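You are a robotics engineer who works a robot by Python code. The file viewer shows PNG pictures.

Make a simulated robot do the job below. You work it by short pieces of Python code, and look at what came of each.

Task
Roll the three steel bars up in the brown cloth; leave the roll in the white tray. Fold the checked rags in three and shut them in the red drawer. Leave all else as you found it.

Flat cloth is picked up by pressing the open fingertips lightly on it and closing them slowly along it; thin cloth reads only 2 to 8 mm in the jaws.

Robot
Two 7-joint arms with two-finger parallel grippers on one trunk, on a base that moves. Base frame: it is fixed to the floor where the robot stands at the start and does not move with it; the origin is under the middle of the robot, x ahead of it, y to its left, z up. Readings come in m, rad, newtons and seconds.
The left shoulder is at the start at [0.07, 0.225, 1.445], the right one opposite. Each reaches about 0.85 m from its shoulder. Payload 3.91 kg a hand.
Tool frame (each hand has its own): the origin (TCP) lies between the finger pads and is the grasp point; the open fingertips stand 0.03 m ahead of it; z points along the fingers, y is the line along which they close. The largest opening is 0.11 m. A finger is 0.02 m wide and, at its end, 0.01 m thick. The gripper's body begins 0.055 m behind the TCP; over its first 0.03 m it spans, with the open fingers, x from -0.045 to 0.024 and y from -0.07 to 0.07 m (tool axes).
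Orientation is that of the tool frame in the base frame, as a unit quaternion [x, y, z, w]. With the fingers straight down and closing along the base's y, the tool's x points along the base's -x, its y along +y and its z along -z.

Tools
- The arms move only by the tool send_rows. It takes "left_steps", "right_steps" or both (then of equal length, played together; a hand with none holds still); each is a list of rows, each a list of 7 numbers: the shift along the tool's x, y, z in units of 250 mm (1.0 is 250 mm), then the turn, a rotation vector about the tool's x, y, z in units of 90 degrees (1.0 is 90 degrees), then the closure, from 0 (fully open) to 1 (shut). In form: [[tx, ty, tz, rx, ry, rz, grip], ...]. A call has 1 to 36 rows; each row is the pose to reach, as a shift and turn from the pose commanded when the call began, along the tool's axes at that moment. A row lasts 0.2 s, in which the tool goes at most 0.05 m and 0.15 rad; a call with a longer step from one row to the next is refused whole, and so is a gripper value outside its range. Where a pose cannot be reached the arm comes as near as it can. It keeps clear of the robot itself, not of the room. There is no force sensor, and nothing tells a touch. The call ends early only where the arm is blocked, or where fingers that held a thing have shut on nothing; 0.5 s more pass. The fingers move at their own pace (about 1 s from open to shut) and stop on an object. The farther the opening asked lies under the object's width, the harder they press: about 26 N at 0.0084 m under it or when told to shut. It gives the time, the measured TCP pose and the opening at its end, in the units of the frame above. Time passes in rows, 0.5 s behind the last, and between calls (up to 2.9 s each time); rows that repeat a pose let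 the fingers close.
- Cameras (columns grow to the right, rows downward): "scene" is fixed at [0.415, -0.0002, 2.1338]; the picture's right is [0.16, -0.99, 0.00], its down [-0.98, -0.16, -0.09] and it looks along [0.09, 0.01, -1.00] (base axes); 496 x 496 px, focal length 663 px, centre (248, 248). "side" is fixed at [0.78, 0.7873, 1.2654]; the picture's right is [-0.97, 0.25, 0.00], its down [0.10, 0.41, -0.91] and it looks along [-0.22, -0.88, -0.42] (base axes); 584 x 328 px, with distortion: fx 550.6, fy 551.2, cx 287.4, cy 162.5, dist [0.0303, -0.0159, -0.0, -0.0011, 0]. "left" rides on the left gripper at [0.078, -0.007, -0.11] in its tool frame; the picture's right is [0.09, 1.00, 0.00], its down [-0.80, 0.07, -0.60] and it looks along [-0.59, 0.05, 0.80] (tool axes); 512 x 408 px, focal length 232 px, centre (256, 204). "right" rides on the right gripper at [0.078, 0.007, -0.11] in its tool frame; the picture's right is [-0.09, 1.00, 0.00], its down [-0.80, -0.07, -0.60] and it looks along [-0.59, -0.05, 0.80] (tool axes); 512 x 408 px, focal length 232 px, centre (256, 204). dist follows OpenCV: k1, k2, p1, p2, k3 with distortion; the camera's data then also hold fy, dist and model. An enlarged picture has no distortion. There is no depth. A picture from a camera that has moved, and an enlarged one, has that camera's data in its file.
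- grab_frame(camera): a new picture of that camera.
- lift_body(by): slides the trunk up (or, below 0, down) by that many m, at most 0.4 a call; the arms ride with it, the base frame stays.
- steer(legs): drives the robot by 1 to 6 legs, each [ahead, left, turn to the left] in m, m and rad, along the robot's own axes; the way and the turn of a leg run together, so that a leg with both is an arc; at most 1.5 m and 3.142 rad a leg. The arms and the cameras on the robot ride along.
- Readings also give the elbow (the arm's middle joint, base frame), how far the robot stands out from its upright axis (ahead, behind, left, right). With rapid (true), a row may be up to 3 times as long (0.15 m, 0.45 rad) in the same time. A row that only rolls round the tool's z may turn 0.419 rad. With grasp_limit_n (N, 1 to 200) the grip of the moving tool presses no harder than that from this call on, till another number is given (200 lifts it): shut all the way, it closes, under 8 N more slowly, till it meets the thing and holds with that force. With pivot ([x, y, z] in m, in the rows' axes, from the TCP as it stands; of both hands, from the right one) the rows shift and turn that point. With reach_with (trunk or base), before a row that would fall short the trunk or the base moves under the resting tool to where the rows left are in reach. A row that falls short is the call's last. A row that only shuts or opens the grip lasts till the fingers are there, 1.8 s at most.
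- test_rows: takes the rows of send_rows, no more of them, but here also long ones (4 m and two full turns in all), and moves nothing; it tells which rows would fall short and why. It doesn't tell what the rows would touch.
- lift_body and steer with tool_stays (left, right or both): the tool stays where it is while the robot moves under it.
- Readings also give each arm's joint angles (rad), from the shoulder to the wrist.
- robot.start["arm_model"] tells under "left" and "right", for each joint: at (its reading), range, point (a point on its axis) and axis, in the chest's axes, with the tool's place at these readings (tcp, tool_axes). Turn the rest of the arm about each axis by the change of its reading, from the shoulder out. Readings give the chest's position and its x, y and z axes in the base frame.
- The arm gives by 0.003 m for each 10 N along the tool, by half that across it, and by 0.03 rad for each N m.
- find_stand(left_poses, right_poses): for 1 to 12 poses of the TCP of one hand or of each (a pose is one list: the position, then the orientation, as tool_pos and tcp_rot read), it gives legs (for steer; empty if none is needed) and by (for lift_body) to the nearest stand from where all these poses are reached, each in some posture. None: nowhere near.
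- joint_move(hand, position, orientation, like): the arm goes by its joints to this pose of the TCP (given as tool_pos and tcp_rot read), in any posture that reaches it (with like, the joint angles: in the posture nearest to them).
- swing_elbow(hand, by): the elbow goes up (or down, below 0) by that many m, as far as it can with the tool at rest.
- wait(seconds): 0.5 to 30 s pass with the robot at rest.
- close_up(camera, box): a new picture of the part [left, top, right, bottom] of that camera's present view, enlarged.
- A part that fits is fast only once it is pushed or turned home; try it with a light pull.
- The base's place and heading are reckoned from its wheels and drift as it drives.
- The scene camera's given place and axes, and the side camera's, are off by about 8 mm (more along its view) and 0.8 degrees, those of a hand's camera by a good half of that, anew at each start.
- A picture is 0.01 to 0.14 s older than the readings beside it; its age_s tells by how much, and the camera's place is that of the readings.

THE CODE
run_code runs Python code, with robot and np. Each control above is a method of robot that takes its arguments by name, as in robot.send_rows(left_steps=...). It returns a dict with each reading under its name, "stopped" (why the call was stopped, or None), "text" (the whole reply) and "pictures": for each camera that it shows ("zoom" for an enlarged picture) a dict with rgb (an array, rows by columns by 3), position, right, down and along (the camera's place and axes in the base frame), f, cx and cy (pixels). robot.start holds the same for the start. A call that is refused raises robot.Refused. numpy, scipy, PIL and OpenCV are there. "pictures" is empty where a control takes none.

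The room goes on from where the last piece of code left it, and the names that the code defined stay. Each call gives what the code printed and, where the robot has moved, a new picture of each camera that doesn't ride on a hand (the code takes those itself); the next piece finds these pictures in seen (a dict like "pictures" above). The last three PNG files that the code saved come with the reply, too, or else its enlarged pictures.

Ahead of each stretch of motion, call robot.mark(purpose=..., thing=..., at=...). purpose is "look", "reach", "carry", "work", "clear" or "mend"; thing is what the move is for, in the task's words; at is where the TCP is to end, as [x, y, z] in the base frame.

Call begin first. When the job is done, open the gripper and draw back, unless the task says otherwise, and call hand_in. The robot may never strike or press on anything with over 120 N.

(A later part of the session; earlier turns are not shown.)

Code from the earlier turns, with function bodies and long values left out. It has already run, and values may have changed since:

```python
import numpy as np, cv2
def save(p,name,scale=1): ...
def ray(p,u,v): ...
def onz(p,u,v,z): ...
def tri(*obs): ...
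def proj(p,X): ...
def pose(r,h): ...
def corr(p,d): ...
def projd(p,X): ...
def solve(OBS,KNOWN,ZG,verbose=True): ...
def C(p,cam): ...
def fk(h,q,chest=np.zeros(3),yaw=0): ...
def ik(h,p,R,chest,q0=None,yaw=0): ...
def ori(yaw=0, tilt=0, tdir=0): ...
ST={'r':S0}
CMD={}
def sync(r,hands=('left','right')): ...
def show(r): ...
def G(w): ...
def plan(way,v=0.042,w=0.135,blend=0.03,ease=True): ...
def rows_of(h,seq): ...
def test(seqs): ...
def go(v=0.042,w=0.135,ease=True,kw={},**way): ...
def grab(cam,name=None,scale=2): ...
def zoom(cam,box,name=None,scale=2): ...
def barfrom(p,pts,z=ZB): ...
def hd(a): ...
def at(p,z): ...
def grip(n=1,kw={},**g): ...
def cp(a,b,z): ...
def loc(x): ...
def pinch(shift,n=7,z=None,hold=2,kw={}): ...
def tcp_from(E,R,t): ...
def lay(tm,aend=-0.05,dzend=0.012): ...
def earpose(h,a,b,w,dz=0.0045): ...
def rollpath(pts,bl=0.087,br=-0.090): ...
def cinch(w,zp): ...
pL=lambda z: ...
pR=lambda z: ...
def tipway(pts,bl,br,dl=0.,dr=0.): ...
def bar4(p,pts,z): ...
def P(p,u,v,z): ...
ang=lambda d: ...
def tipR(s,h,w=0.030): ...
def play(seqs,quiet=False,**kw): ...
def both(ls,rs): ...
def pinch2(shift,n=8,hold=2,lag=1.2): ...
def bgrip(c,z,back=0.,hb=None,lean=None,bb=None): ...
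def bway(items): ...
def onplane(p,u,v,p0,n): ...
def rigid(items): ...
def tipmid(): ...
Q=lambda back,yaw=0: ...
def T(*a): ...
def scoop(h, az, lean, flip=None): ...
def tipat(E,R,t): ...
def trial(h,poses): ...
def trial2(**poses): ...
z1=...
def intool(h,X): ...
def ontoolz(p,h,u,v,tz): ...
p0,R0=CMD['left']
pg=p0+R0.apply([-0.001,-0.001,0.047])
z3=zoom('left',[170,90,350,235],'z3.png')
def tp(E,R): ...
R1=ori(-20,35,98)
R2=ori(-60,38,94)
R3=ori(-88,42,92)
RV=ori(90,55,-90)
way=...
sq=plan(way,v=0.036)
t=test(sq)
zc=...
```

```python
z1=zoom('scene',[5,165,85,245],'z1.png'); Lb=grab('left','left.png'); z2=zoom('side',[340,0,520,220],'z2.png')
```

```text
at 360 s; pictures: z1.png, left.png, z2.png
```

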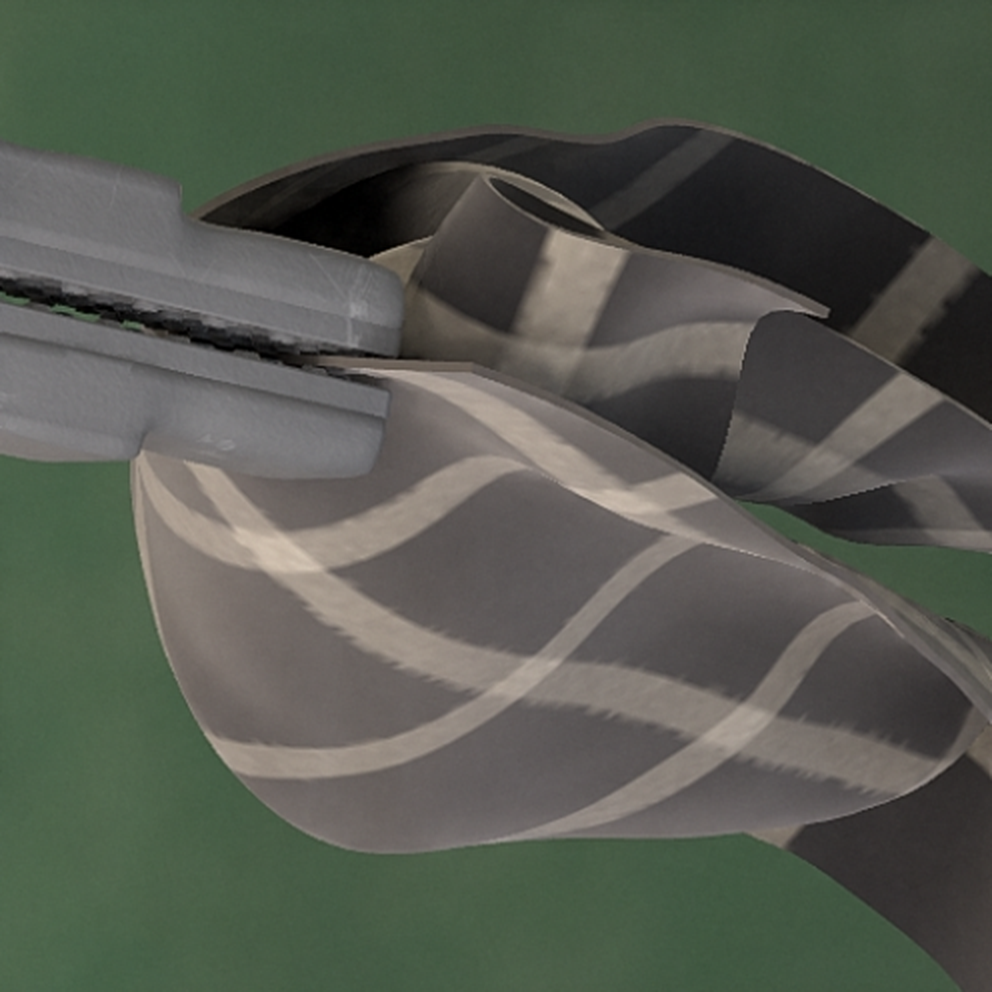

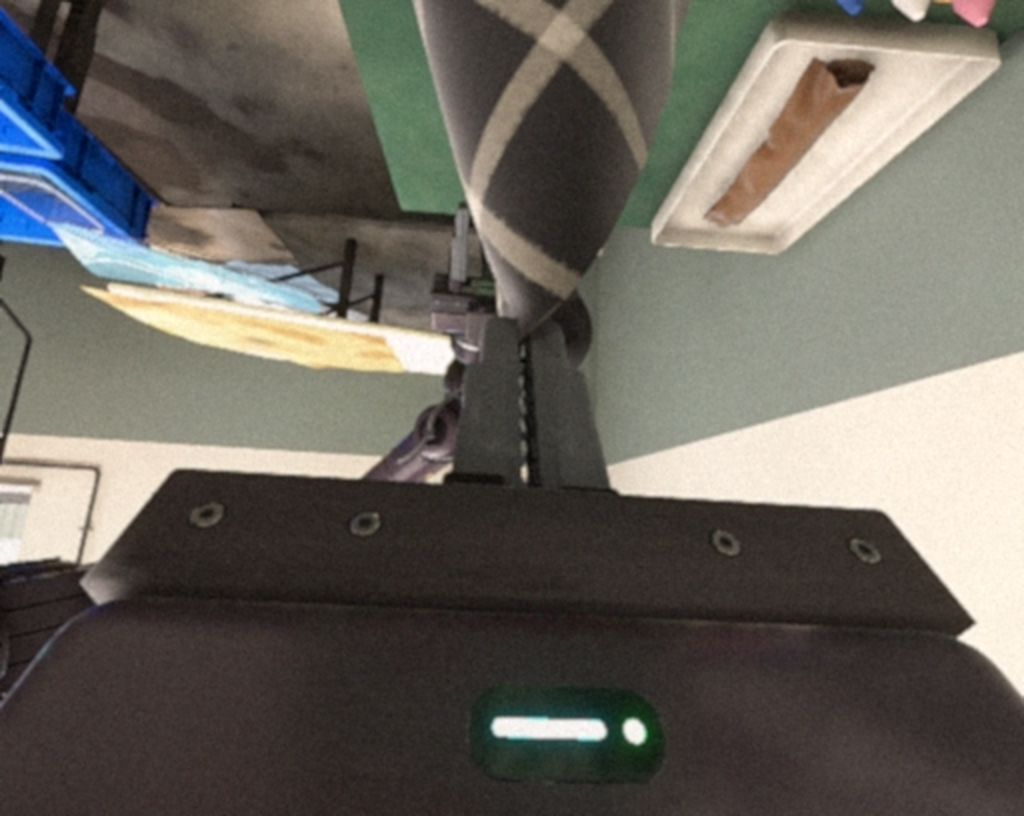

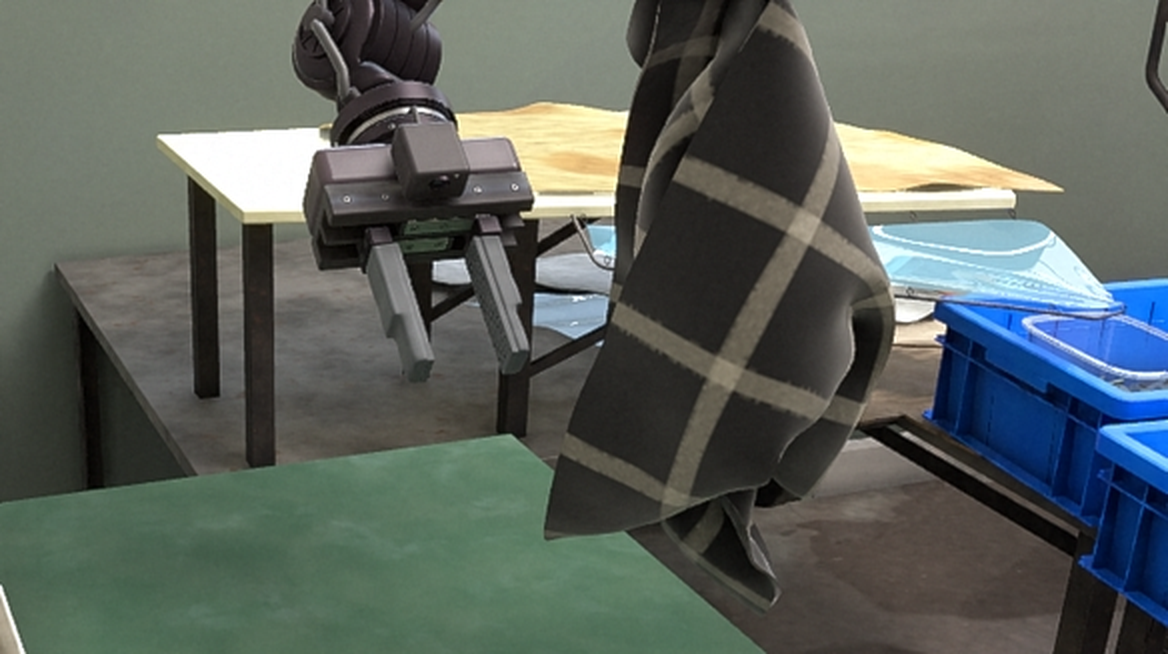

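```python
print('C',T((z2,545,538),(zc,660,461)),T((z2,545,538),(zc,622,477)),T((z2,545,538),(zc,345,255)))
print('A',T((z2,768,610),(zc,528,712)))
z3=zoom('right',[215,160,305,245],'z3.png'); z4=zoom('scene',[40,170,120,255],'z4.png')
print(T((z2,570,445),(zc,600,425)),T((z2,625,320),(zc,480,320)),T((z2,630,175),(zc,360,265)))
```

```text
C (array([0.5337, 0.2407, 0.9704]), [0.0019, 0.0019]) (array([0.5315, 0.2483, 0.9734]), [0.0071, 0.0071]) (array([0.5731, 0.33  , 1.0182]), [0.0024, 0.0024])
A (array([0.4526, 0.2729, 0.944 ]), [0.0001, 0.0001])
(array([0.534 , 0.2512, 1.0151]), [0.0009, 0.0009]) (array([0.5411, 0.2792, 1.0755]), [0.0112, 0.0112]) (array([0.5469, 0.2957, 1.1304]), [0.0067, 0.0067])
at 360 s; pictures: z3.png, z4.png
```

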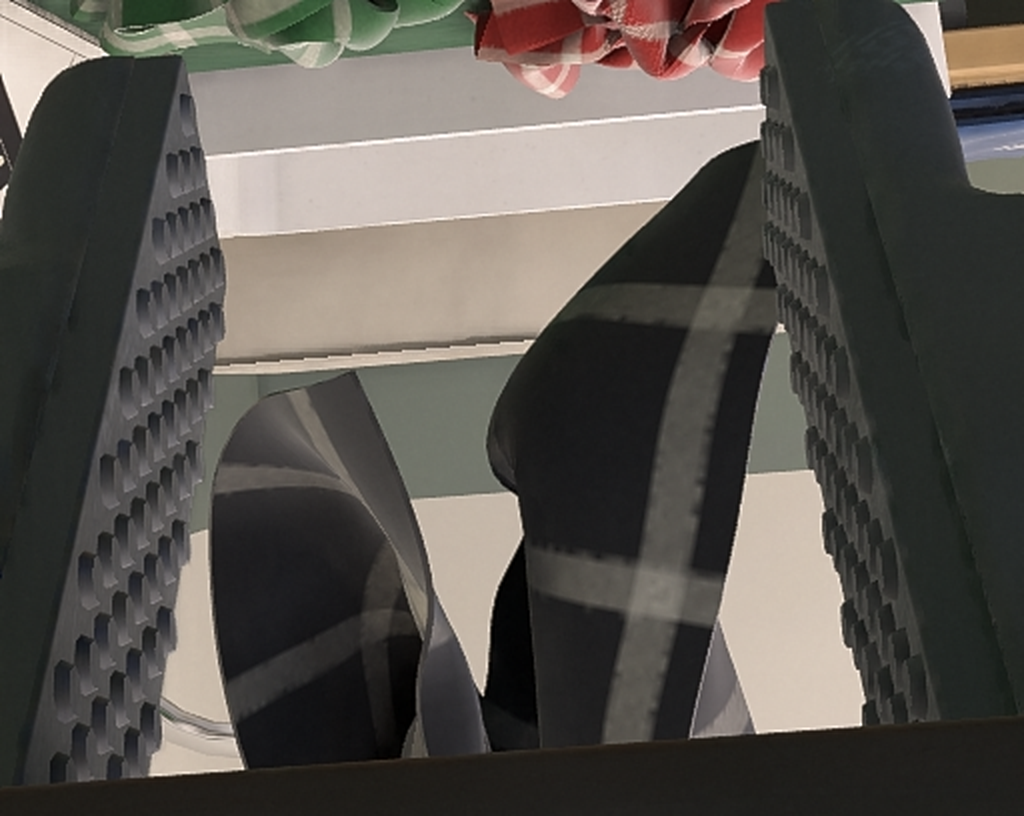

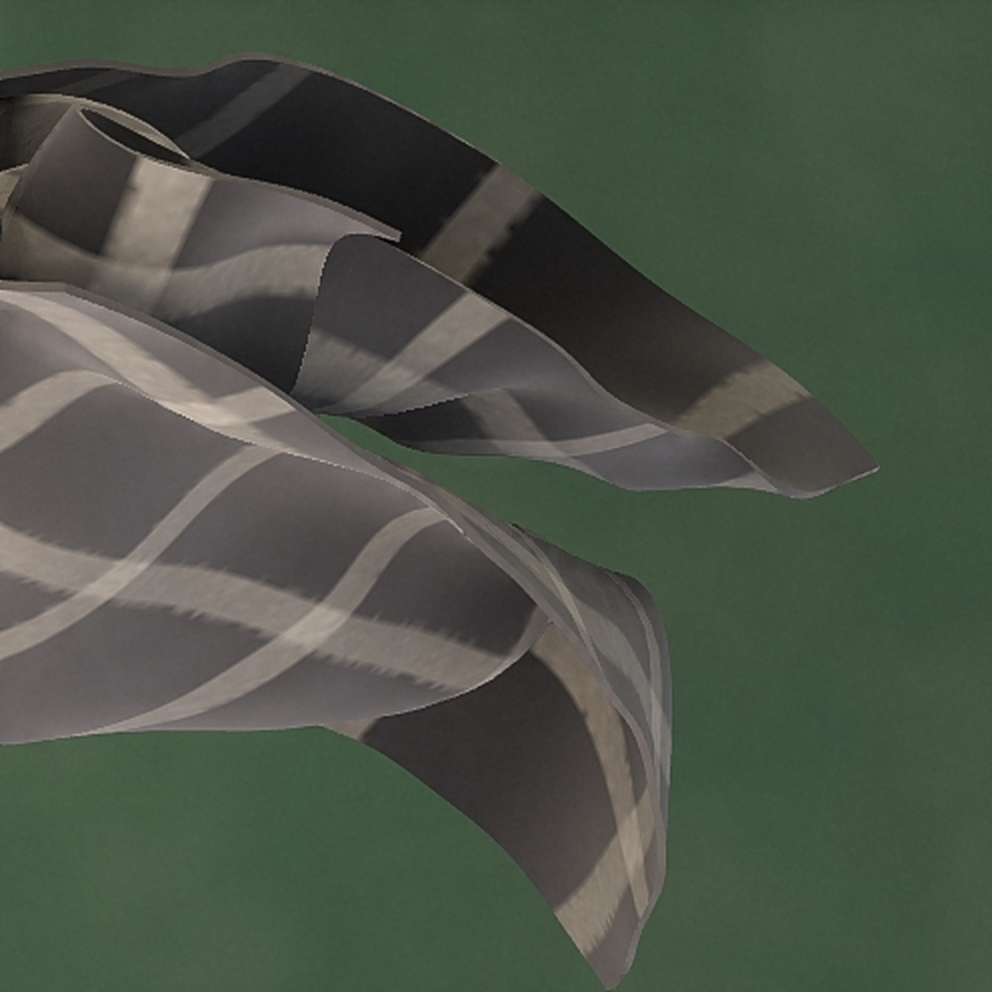

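```python
EA=np.array([0.454,0.271,0.957])
for az,le in ((235,80),(245,80),(245,65),(255,80)):
    R=ori(az-180,le,az); print(az,le,trial2(right=[(tipat(EA,R,[0,0,0.075]),R),(tipat(EA,R,[0,0,0.012]),R)]))
```

```text
235 80 ok
245 80 ok
245 65 ok
255 80 ok
at 360 s; pictures: scene, side
```

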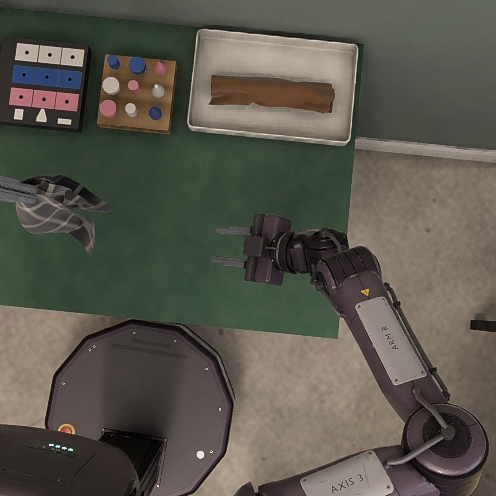

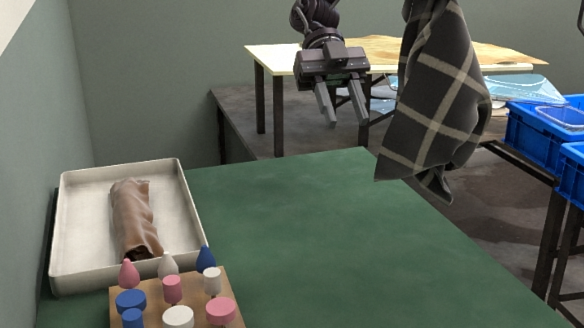

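```python
RA=ori(57,78,237)
robot.mark(purpose='reach',thing='black checked rag',at=tipat(EA,RA,[0,0,0.012]).tolist())
r=go(v=0.04,right=[(tipat(EA,RA,[0,0,0.11])+[0.02,-0.02,0.005],None,None),(tipat(EA,RA,[0,0,0.068]),RA,G(0.036))])
z3=zoom('right',[176,110,336,240],'z3.png'); z2=zoom('side',[380,110,540,230],'z2.png'); z4=zoom('scene',[55,195,145,285],'z4.png')
```

```text
stopped: None t 362.9 base [0.0578, 0.2272, -0.0] chest [0.0633, 0.2272, 1.3757]
left [0.5097 0.3299 1.2171] err [ 0.0004 -0.0002 -0.0002] rot [0.1 0.1 0. ] w 0.002 q [ 1.96  1.07 -1.89  2.04 -0.82  0.52  1.23]
right [0.4186 0.2155 0.9715] err [0.0008 0.0003 0.0004] rot [ 0.   0.4 -0.1] w 0.0366 q [ 0.7   0.88 -1.95  1.9   0.64  0.06  0.73]
at 363 s; pictures: scene, side, z3.png, z2.png, z4.png
```

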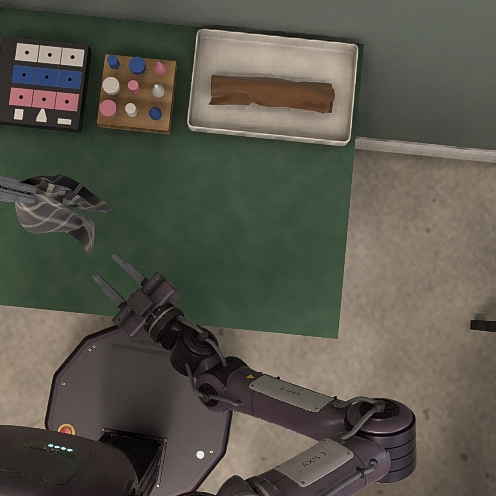

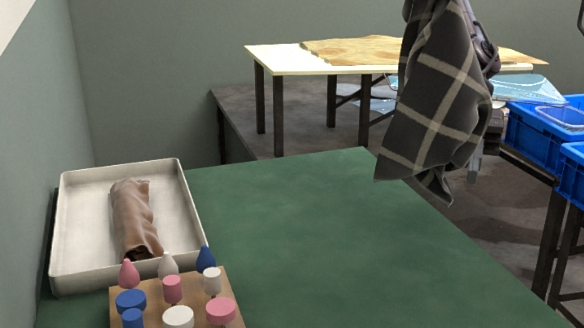

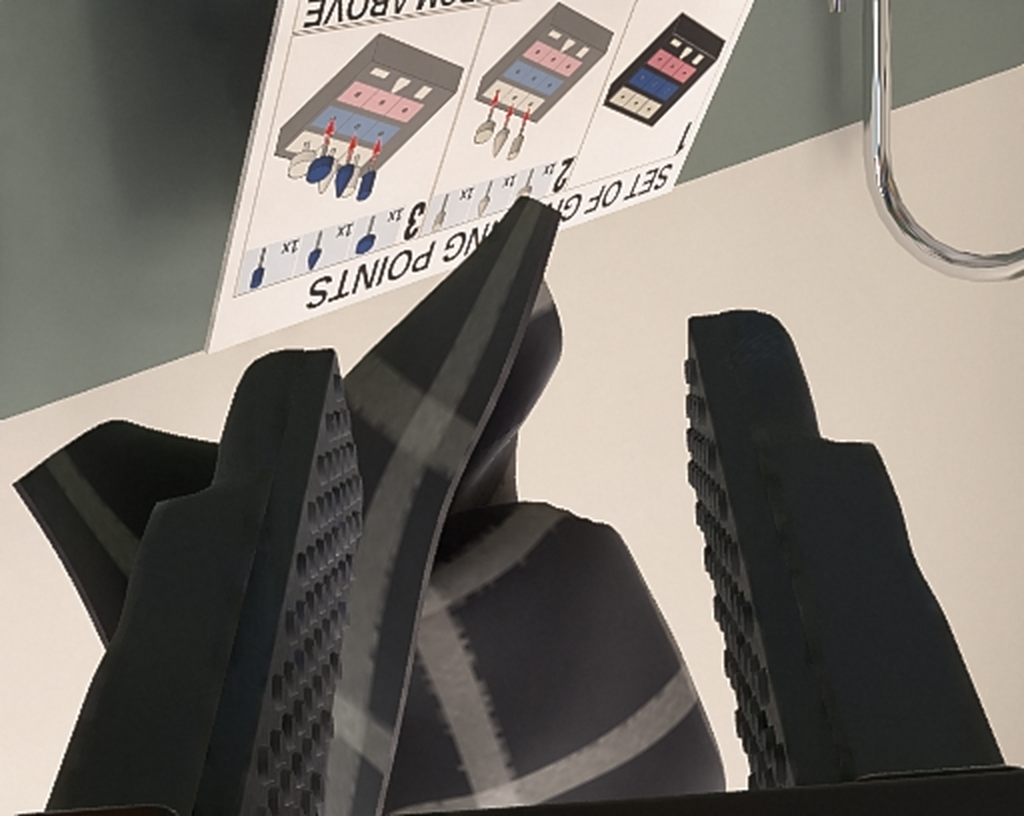

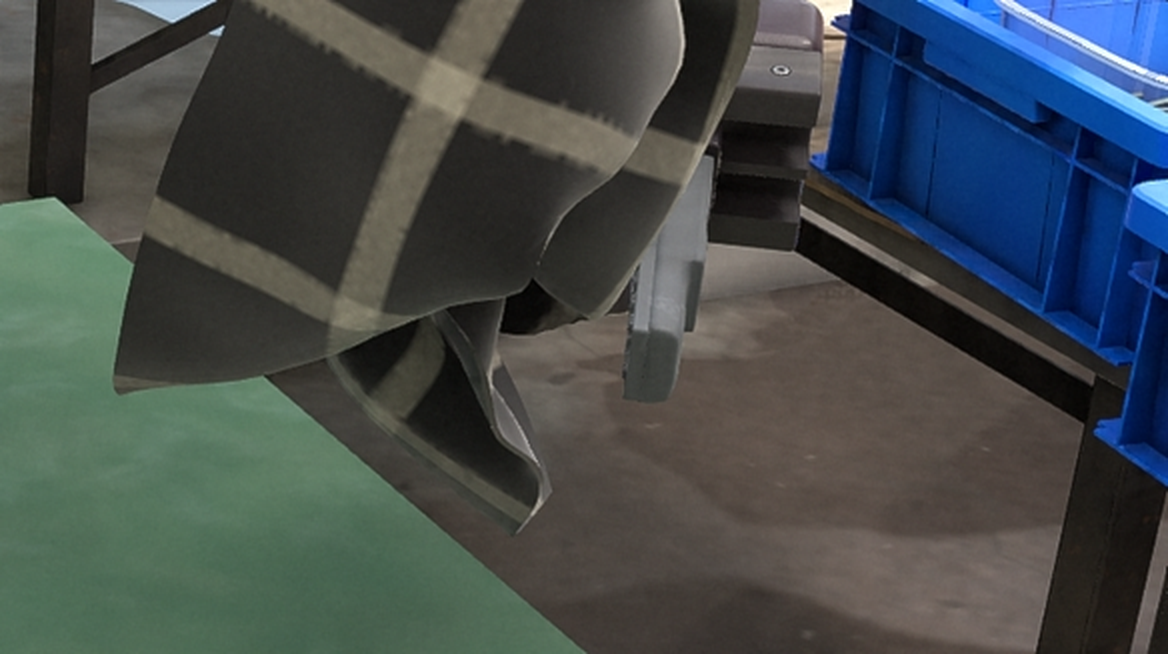

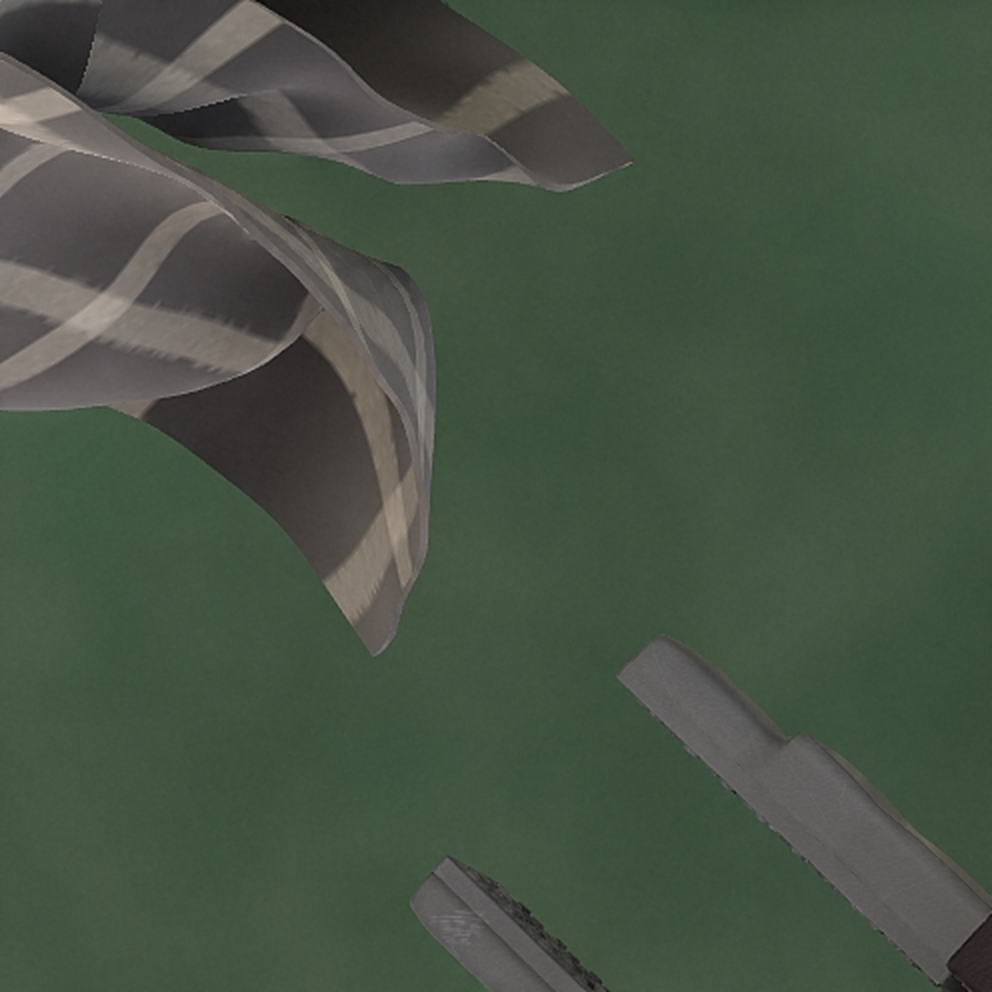

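```python
XA,res=T((z3,545,202),(z2,520,530),(z4,378,654)); print(XA,res,intool('right',XA))
XE,res=T((z3,472,448),(z4,415,470)); print(XE,res,intool('right',XE))
a=intool('right',XA); e=intool('right',XE)
m=a+(e-a)*0.38
print(m)
p0,R0=CMD['right']; pg=p0+R0.apply([m[0],m[1],m[2]-0.013])
r=go(v=0.018,right=[(pg,None,G(0.032))])
z3=zoom('right',[176,110,336,240],'z3.png')
r=play({'right':[(pg,R0,G(0.016)),(pg,R0,1.0),(pg,R0,1.0)]})
z2=zoom('right',[176,110,336,240],'z2.png')
```

```text
[0.451  0.2736 0.946 ] [0.0039, 0.0051, 0.003] [0.0109 0.0045 0.0703]
[0.471  0.2683 0.9837] [0.0063, 0.0063] [-0.0274 -0.015   0.0686]
[-0.0037 -0.0029  0.0697]
stopped: None t 364.9 base [0.0578, 0.2272, -0.0] chest [0.0635, 0.2276, 1.3757]
left [0.5096 0.3303 1.2171] err [ 0.0003  0.0002 -0.0002] rot [0.1 0.1 0. ] w 0.002 q [ 1.96  1.08 -1.89  2.04 -0.82  0.52  1.23]
right [0.4512 0.2605 0.9625] err [ 0.0004 -0.0002 -0.0004] rot [ 0.1 -0.1 -0.1] w 0.0335 q [ 0.7   0.73 -1.88  1.77  0.59  0.    0.77]
stopped: None t 366.7 base [0.0578, 0.2272, -0.0] chest [0.0635, 0.2276, 1.3757]
left [0.5096 0.3302 1.2171] err [ 0.0003  0.0001 -0.0002] rot [0.1 0.1 0. ] w 0.002 q [ 1.96  1.07 -1.89  2.04 -0.82  0.52  1.23]
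right [0.4514 0.2608 0.9624] err [ 0.0006  0.0001 -0.0005] rot [ 0.   0.  -0.1] w 0.0019 q [ 0.7   0.73 -1.88  1.77  0.59  0.    0.77]
at 367 s; pictures: scene, side, z3.png, z2.png
```

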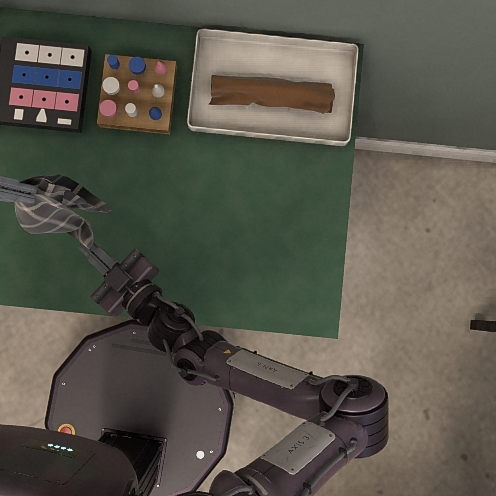

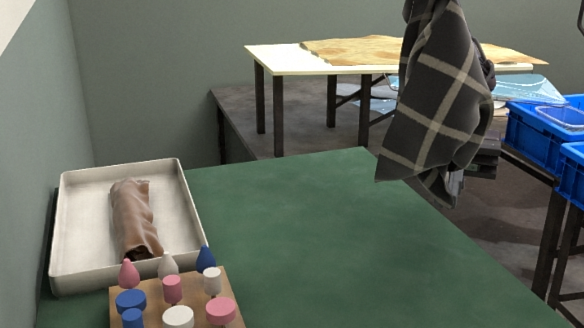

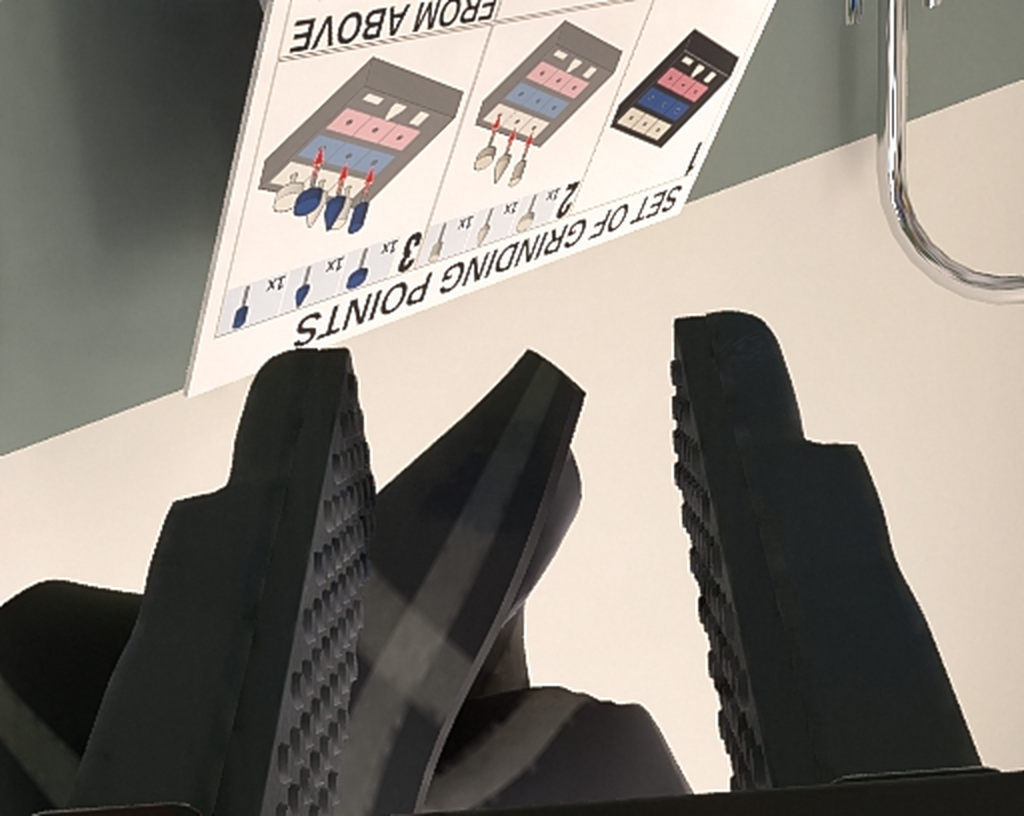

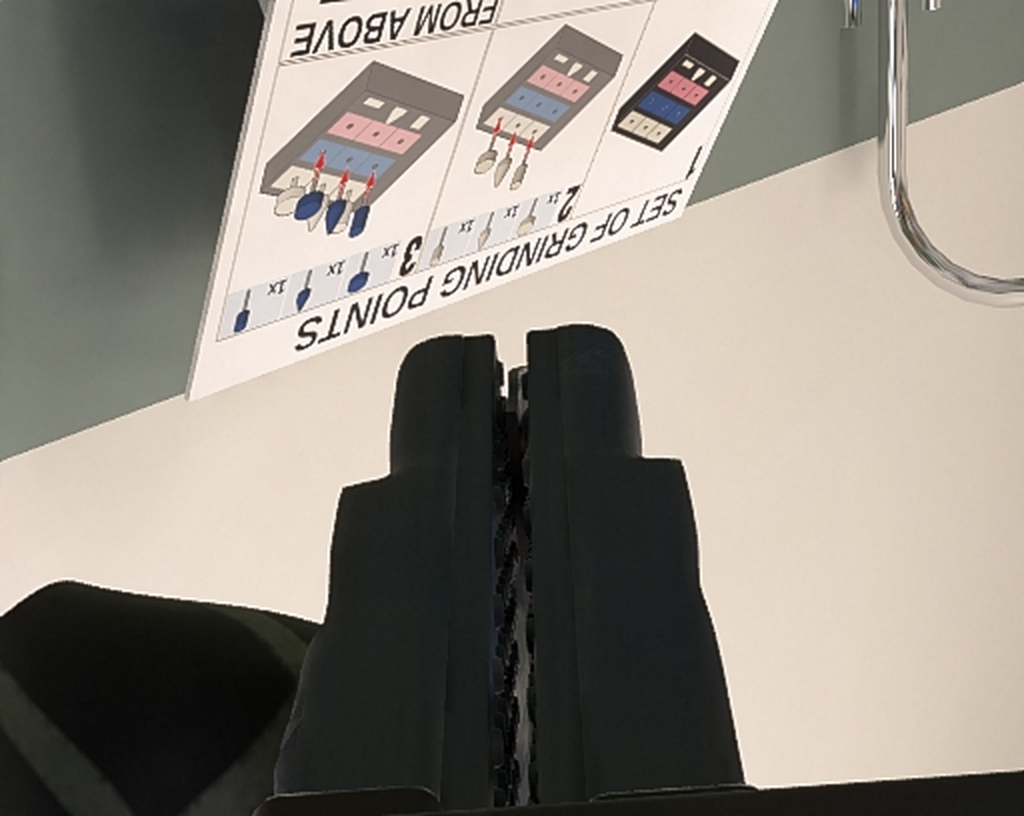

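```python
def tips(): return {h:CMD[h][0]+CMD[h][1].apply([0,0,0.03]) for h in ('left','right')}
tt=tips(); print(tt,np.linalg.norm(tt['left']-tt['right']))
Rl=ori(-88,42,92); Rr1=ori(75,50,255); Rr2=ori(92,18,272)
way={'left':[(tp([0.53,0.325,1.17],Rl),Rl,None),(tp([0.546,0.325,1.13],Rl),Rl,None)],'right':[(tp([0.515,0.17,1.01],Rr1),Rr1,None),(tp([0.554,0.097,1.13],Rr2),Rr2,None)]}
sq=plan(way,v=0.032); t=test(sq)
if 'every row' in t['text']:
    robot.mark(purpose='work',thing='black checked rag',at=sq['right'][-1][0].tolist())
    r=play(sq)
    z2=zoom('side',[240,0,540,260],'z2.png'); z4=zoom('scene',[10,110,240,270],'z4.png'); Rb=grab('right','right.png')
```

```text
{'left': array([0.51 , 0.31 , 1.195]), 'right': array([0.4668, 0.2854, 0.9567])} 0.2434403821884775
11 rows: every row is in reach
stopped: None t 370.1 base [0.0578, 0.2272, -0.0] chest [0.0649, 0.2273, 1.3758]
left [0.546  0.345  1.1523] err [ 0.0007 -0.0001  0.    ] rot [0.1 0.1 0. ] w 0.002 q [ 1.83  1.01 -1.97  1.88 -0.73  0.5   1.08]
right [0.5549 0.0872 1.1577] err [ 0.0006 -0.0005 -0.0008] rot [ 0.2  0.  -0. ] w 0.0019 q [ 1.88  0.79 -1.86  1.77 -1.18  0.37  1.  ]
at 371 s; pictures: scene, side, z2.png, z4.png, right.png
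```

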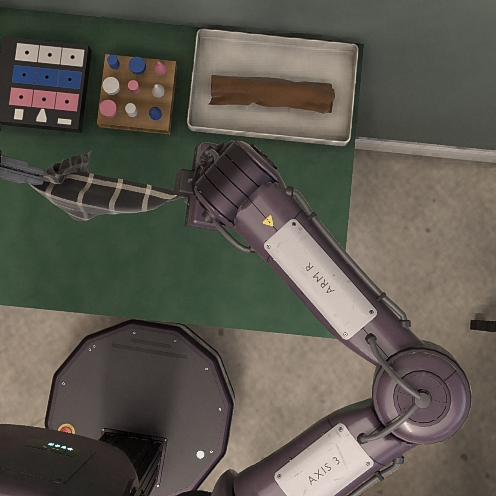

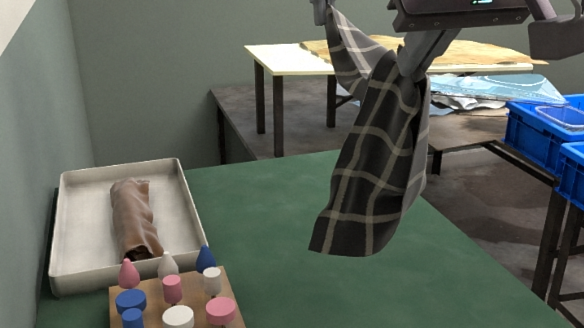

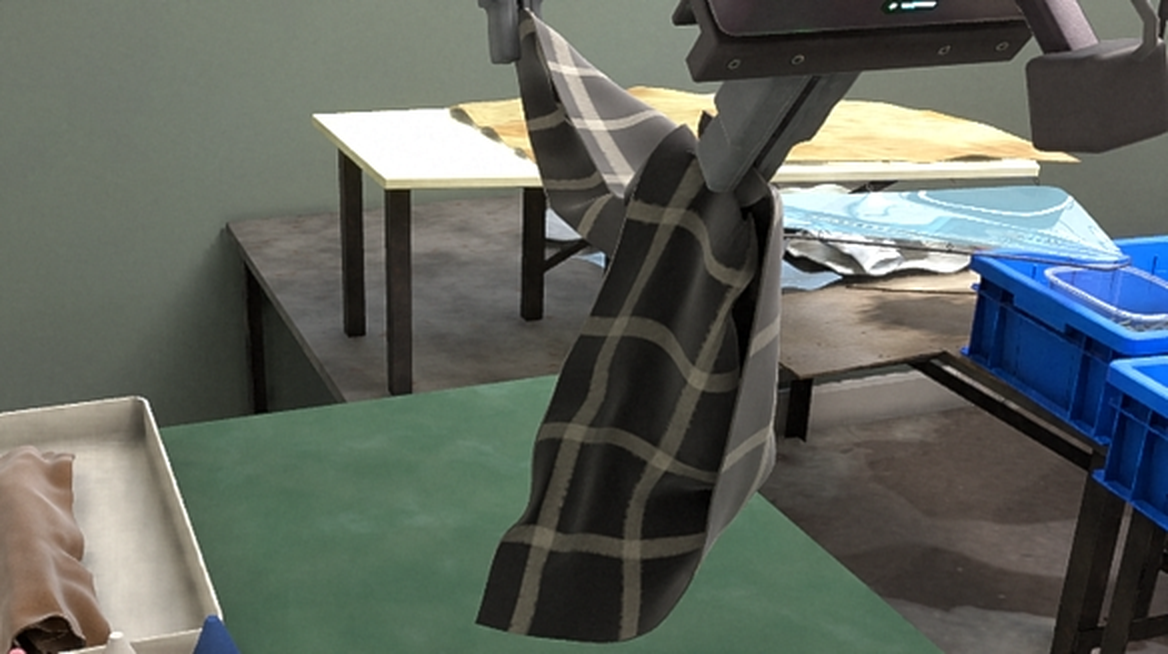

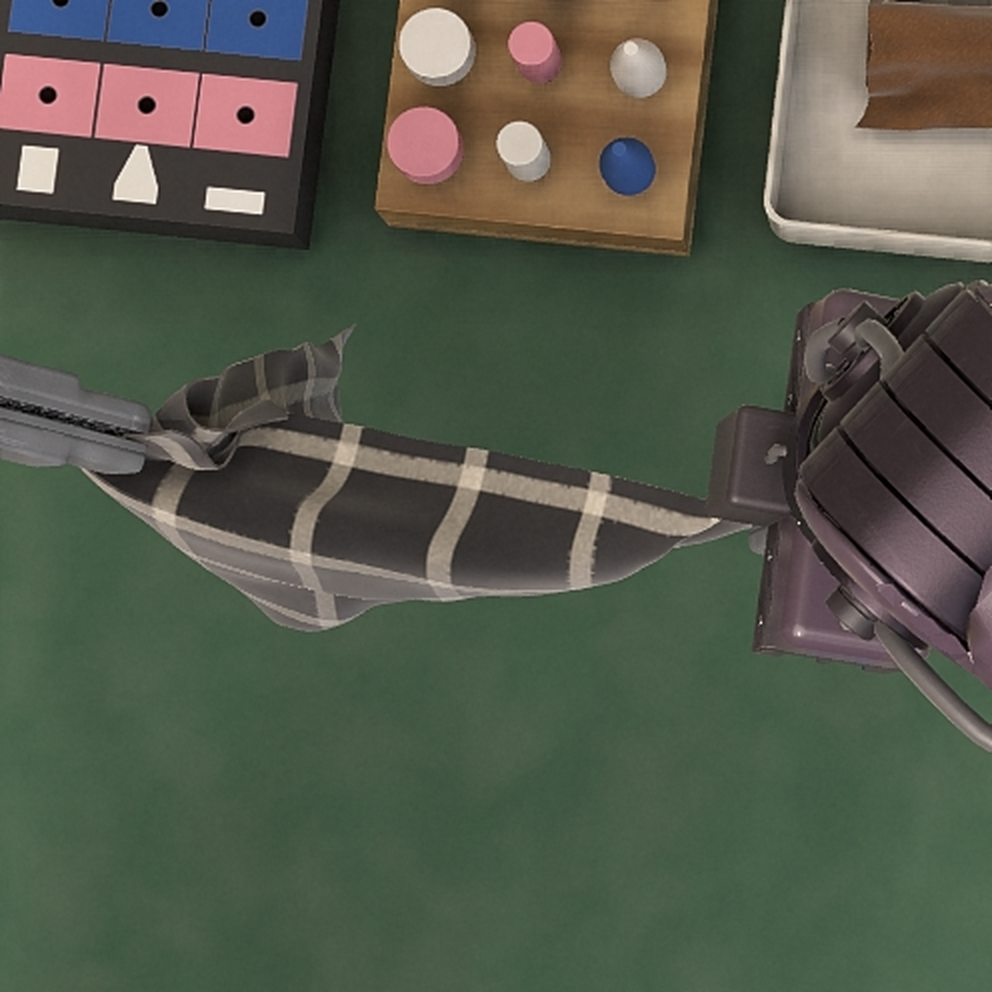

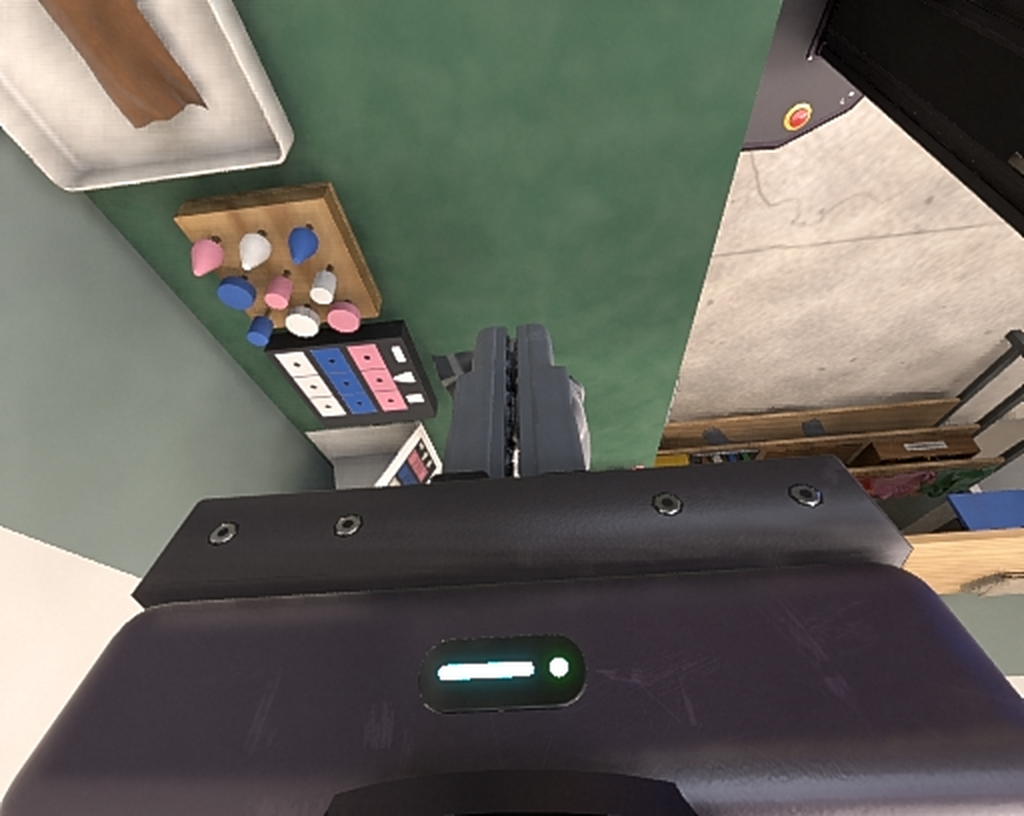

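```python
z4=zoom('scene',[20,145,100,225],'z4.png'); z2=zoom('side',[350,20,460,130],'z2.png'); z3=zoom('left',[196,80,336,190],'z3.png')
```

```text
at 371 s; pictures: z4.png, z2.png, z3.png
```

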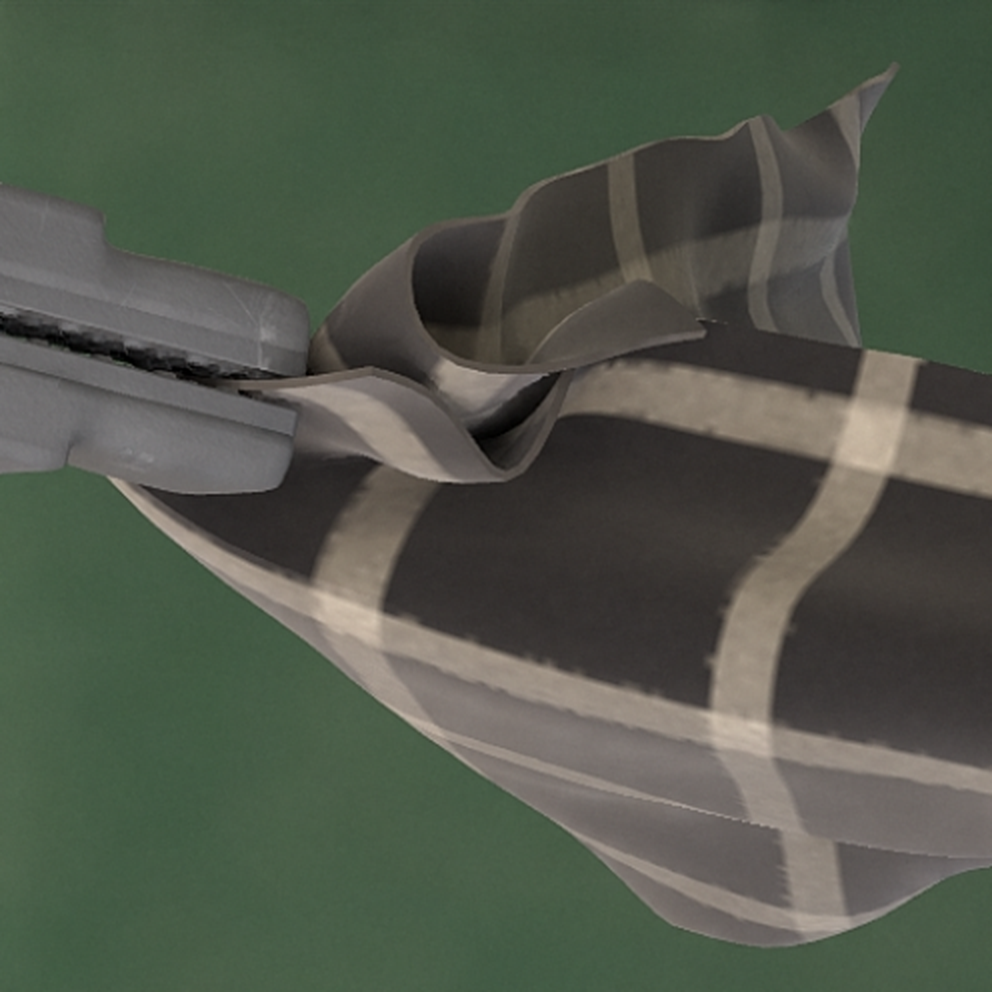

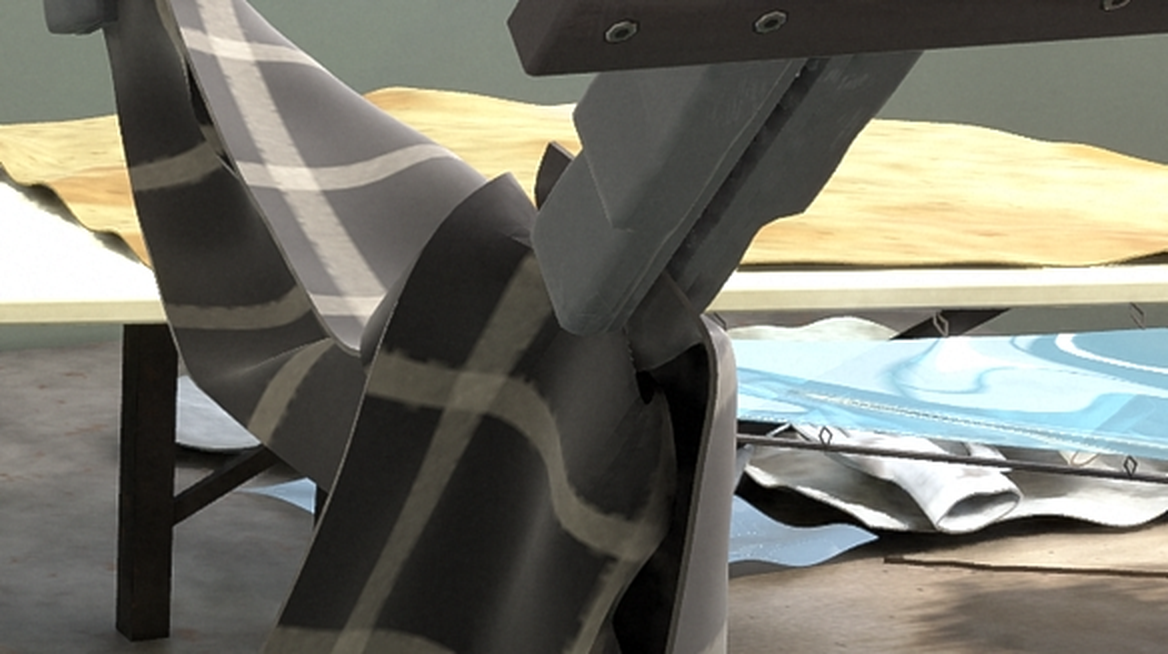

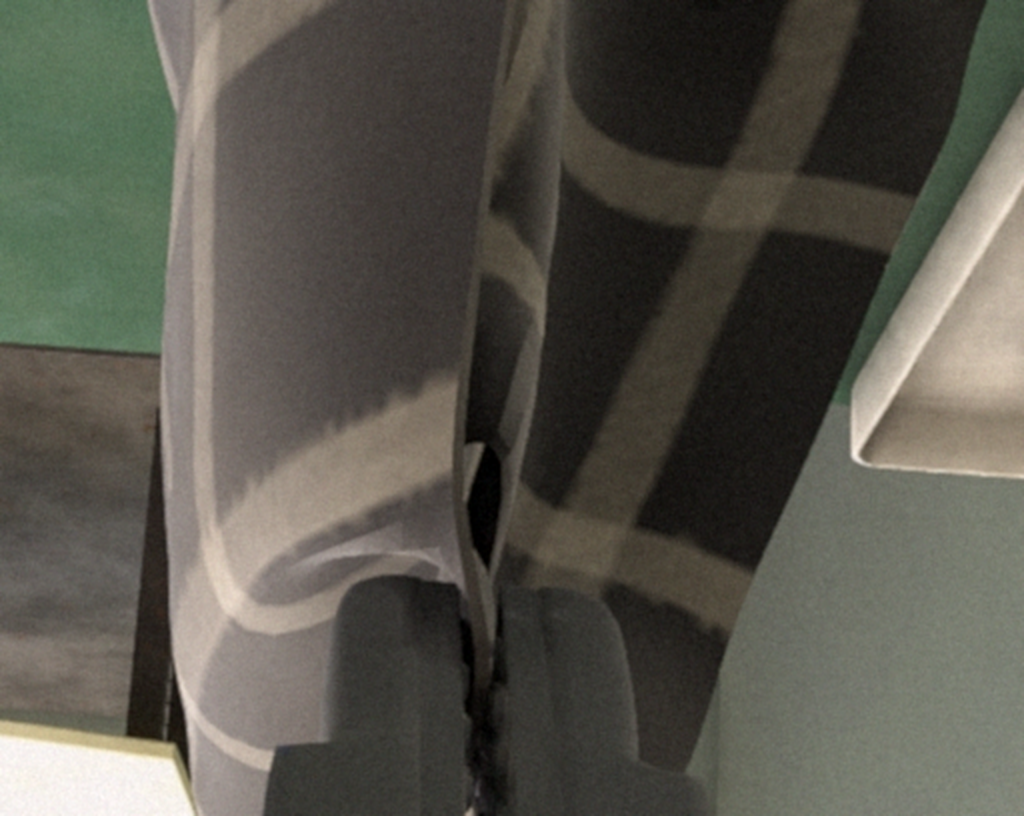

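```python
Rr=ori(90,12,270); Rl1=ori(-88,58,92); Rl2=ori(-85,72,95)
way={'right':[(tp([0.535,0.15,1.19],Rr),Rr,None),(tp([0.53,0.18,1.205],Rr),Rr,None)],'left':[(tp([0.535,0.30,1.09],Rl1),Rl1,None),(tp([0.525,0.275,1.03],Rl2),Rl2,None)]}
sq=plan(way,v=0.03); t=test(sq)
if 'every row' in t['text']:
    robot.mark(purpose='mend',thing='black checked rag',at=sq['left'][-1][0].tolist())
    r=play(sq,quiet=True)
    p0,R0=CMD['left']
    r=play({'left':[(p0,R0,G(0.03))]},quiet=True)
    r=go(v=0.03,left=[(p0+[-0.005,0.10,-0.02],None,G(0.036))])
    r=robot.wait(seconds=1.5)
    z2=zoom('side',[260,0,560,280],'z2.png'); z4=zoom('scene',[10,130,190,290],'z4.png'); Lb=grab('left','left.png')
```

```text
8 rows: every row is in reach
stopped: None t 375.8 base [0.0578, 0.2272, -0.0] chest [0.0644, 0.2285, 1.3766]
left [0.5177 0.4032 1.0199] err [ 0.0002 -0.0002  0.0006] rot [-0.3  0.2  0.1] w 0.035 q [ 1.24  1.13 -2.    1.6   0.    0.86  0.88]
right [0.5302 0.1735 1.2343] err [ 0.0002 -0.0003 -0.    ] rot [0.  0.1 0.3] w 0.0019 q [ 2.09  0.52 -1.84  1.78 -1.24  0.49  1.32]
at 379 s; pictures: scene, side, z2.png, z4.png, left.png
```

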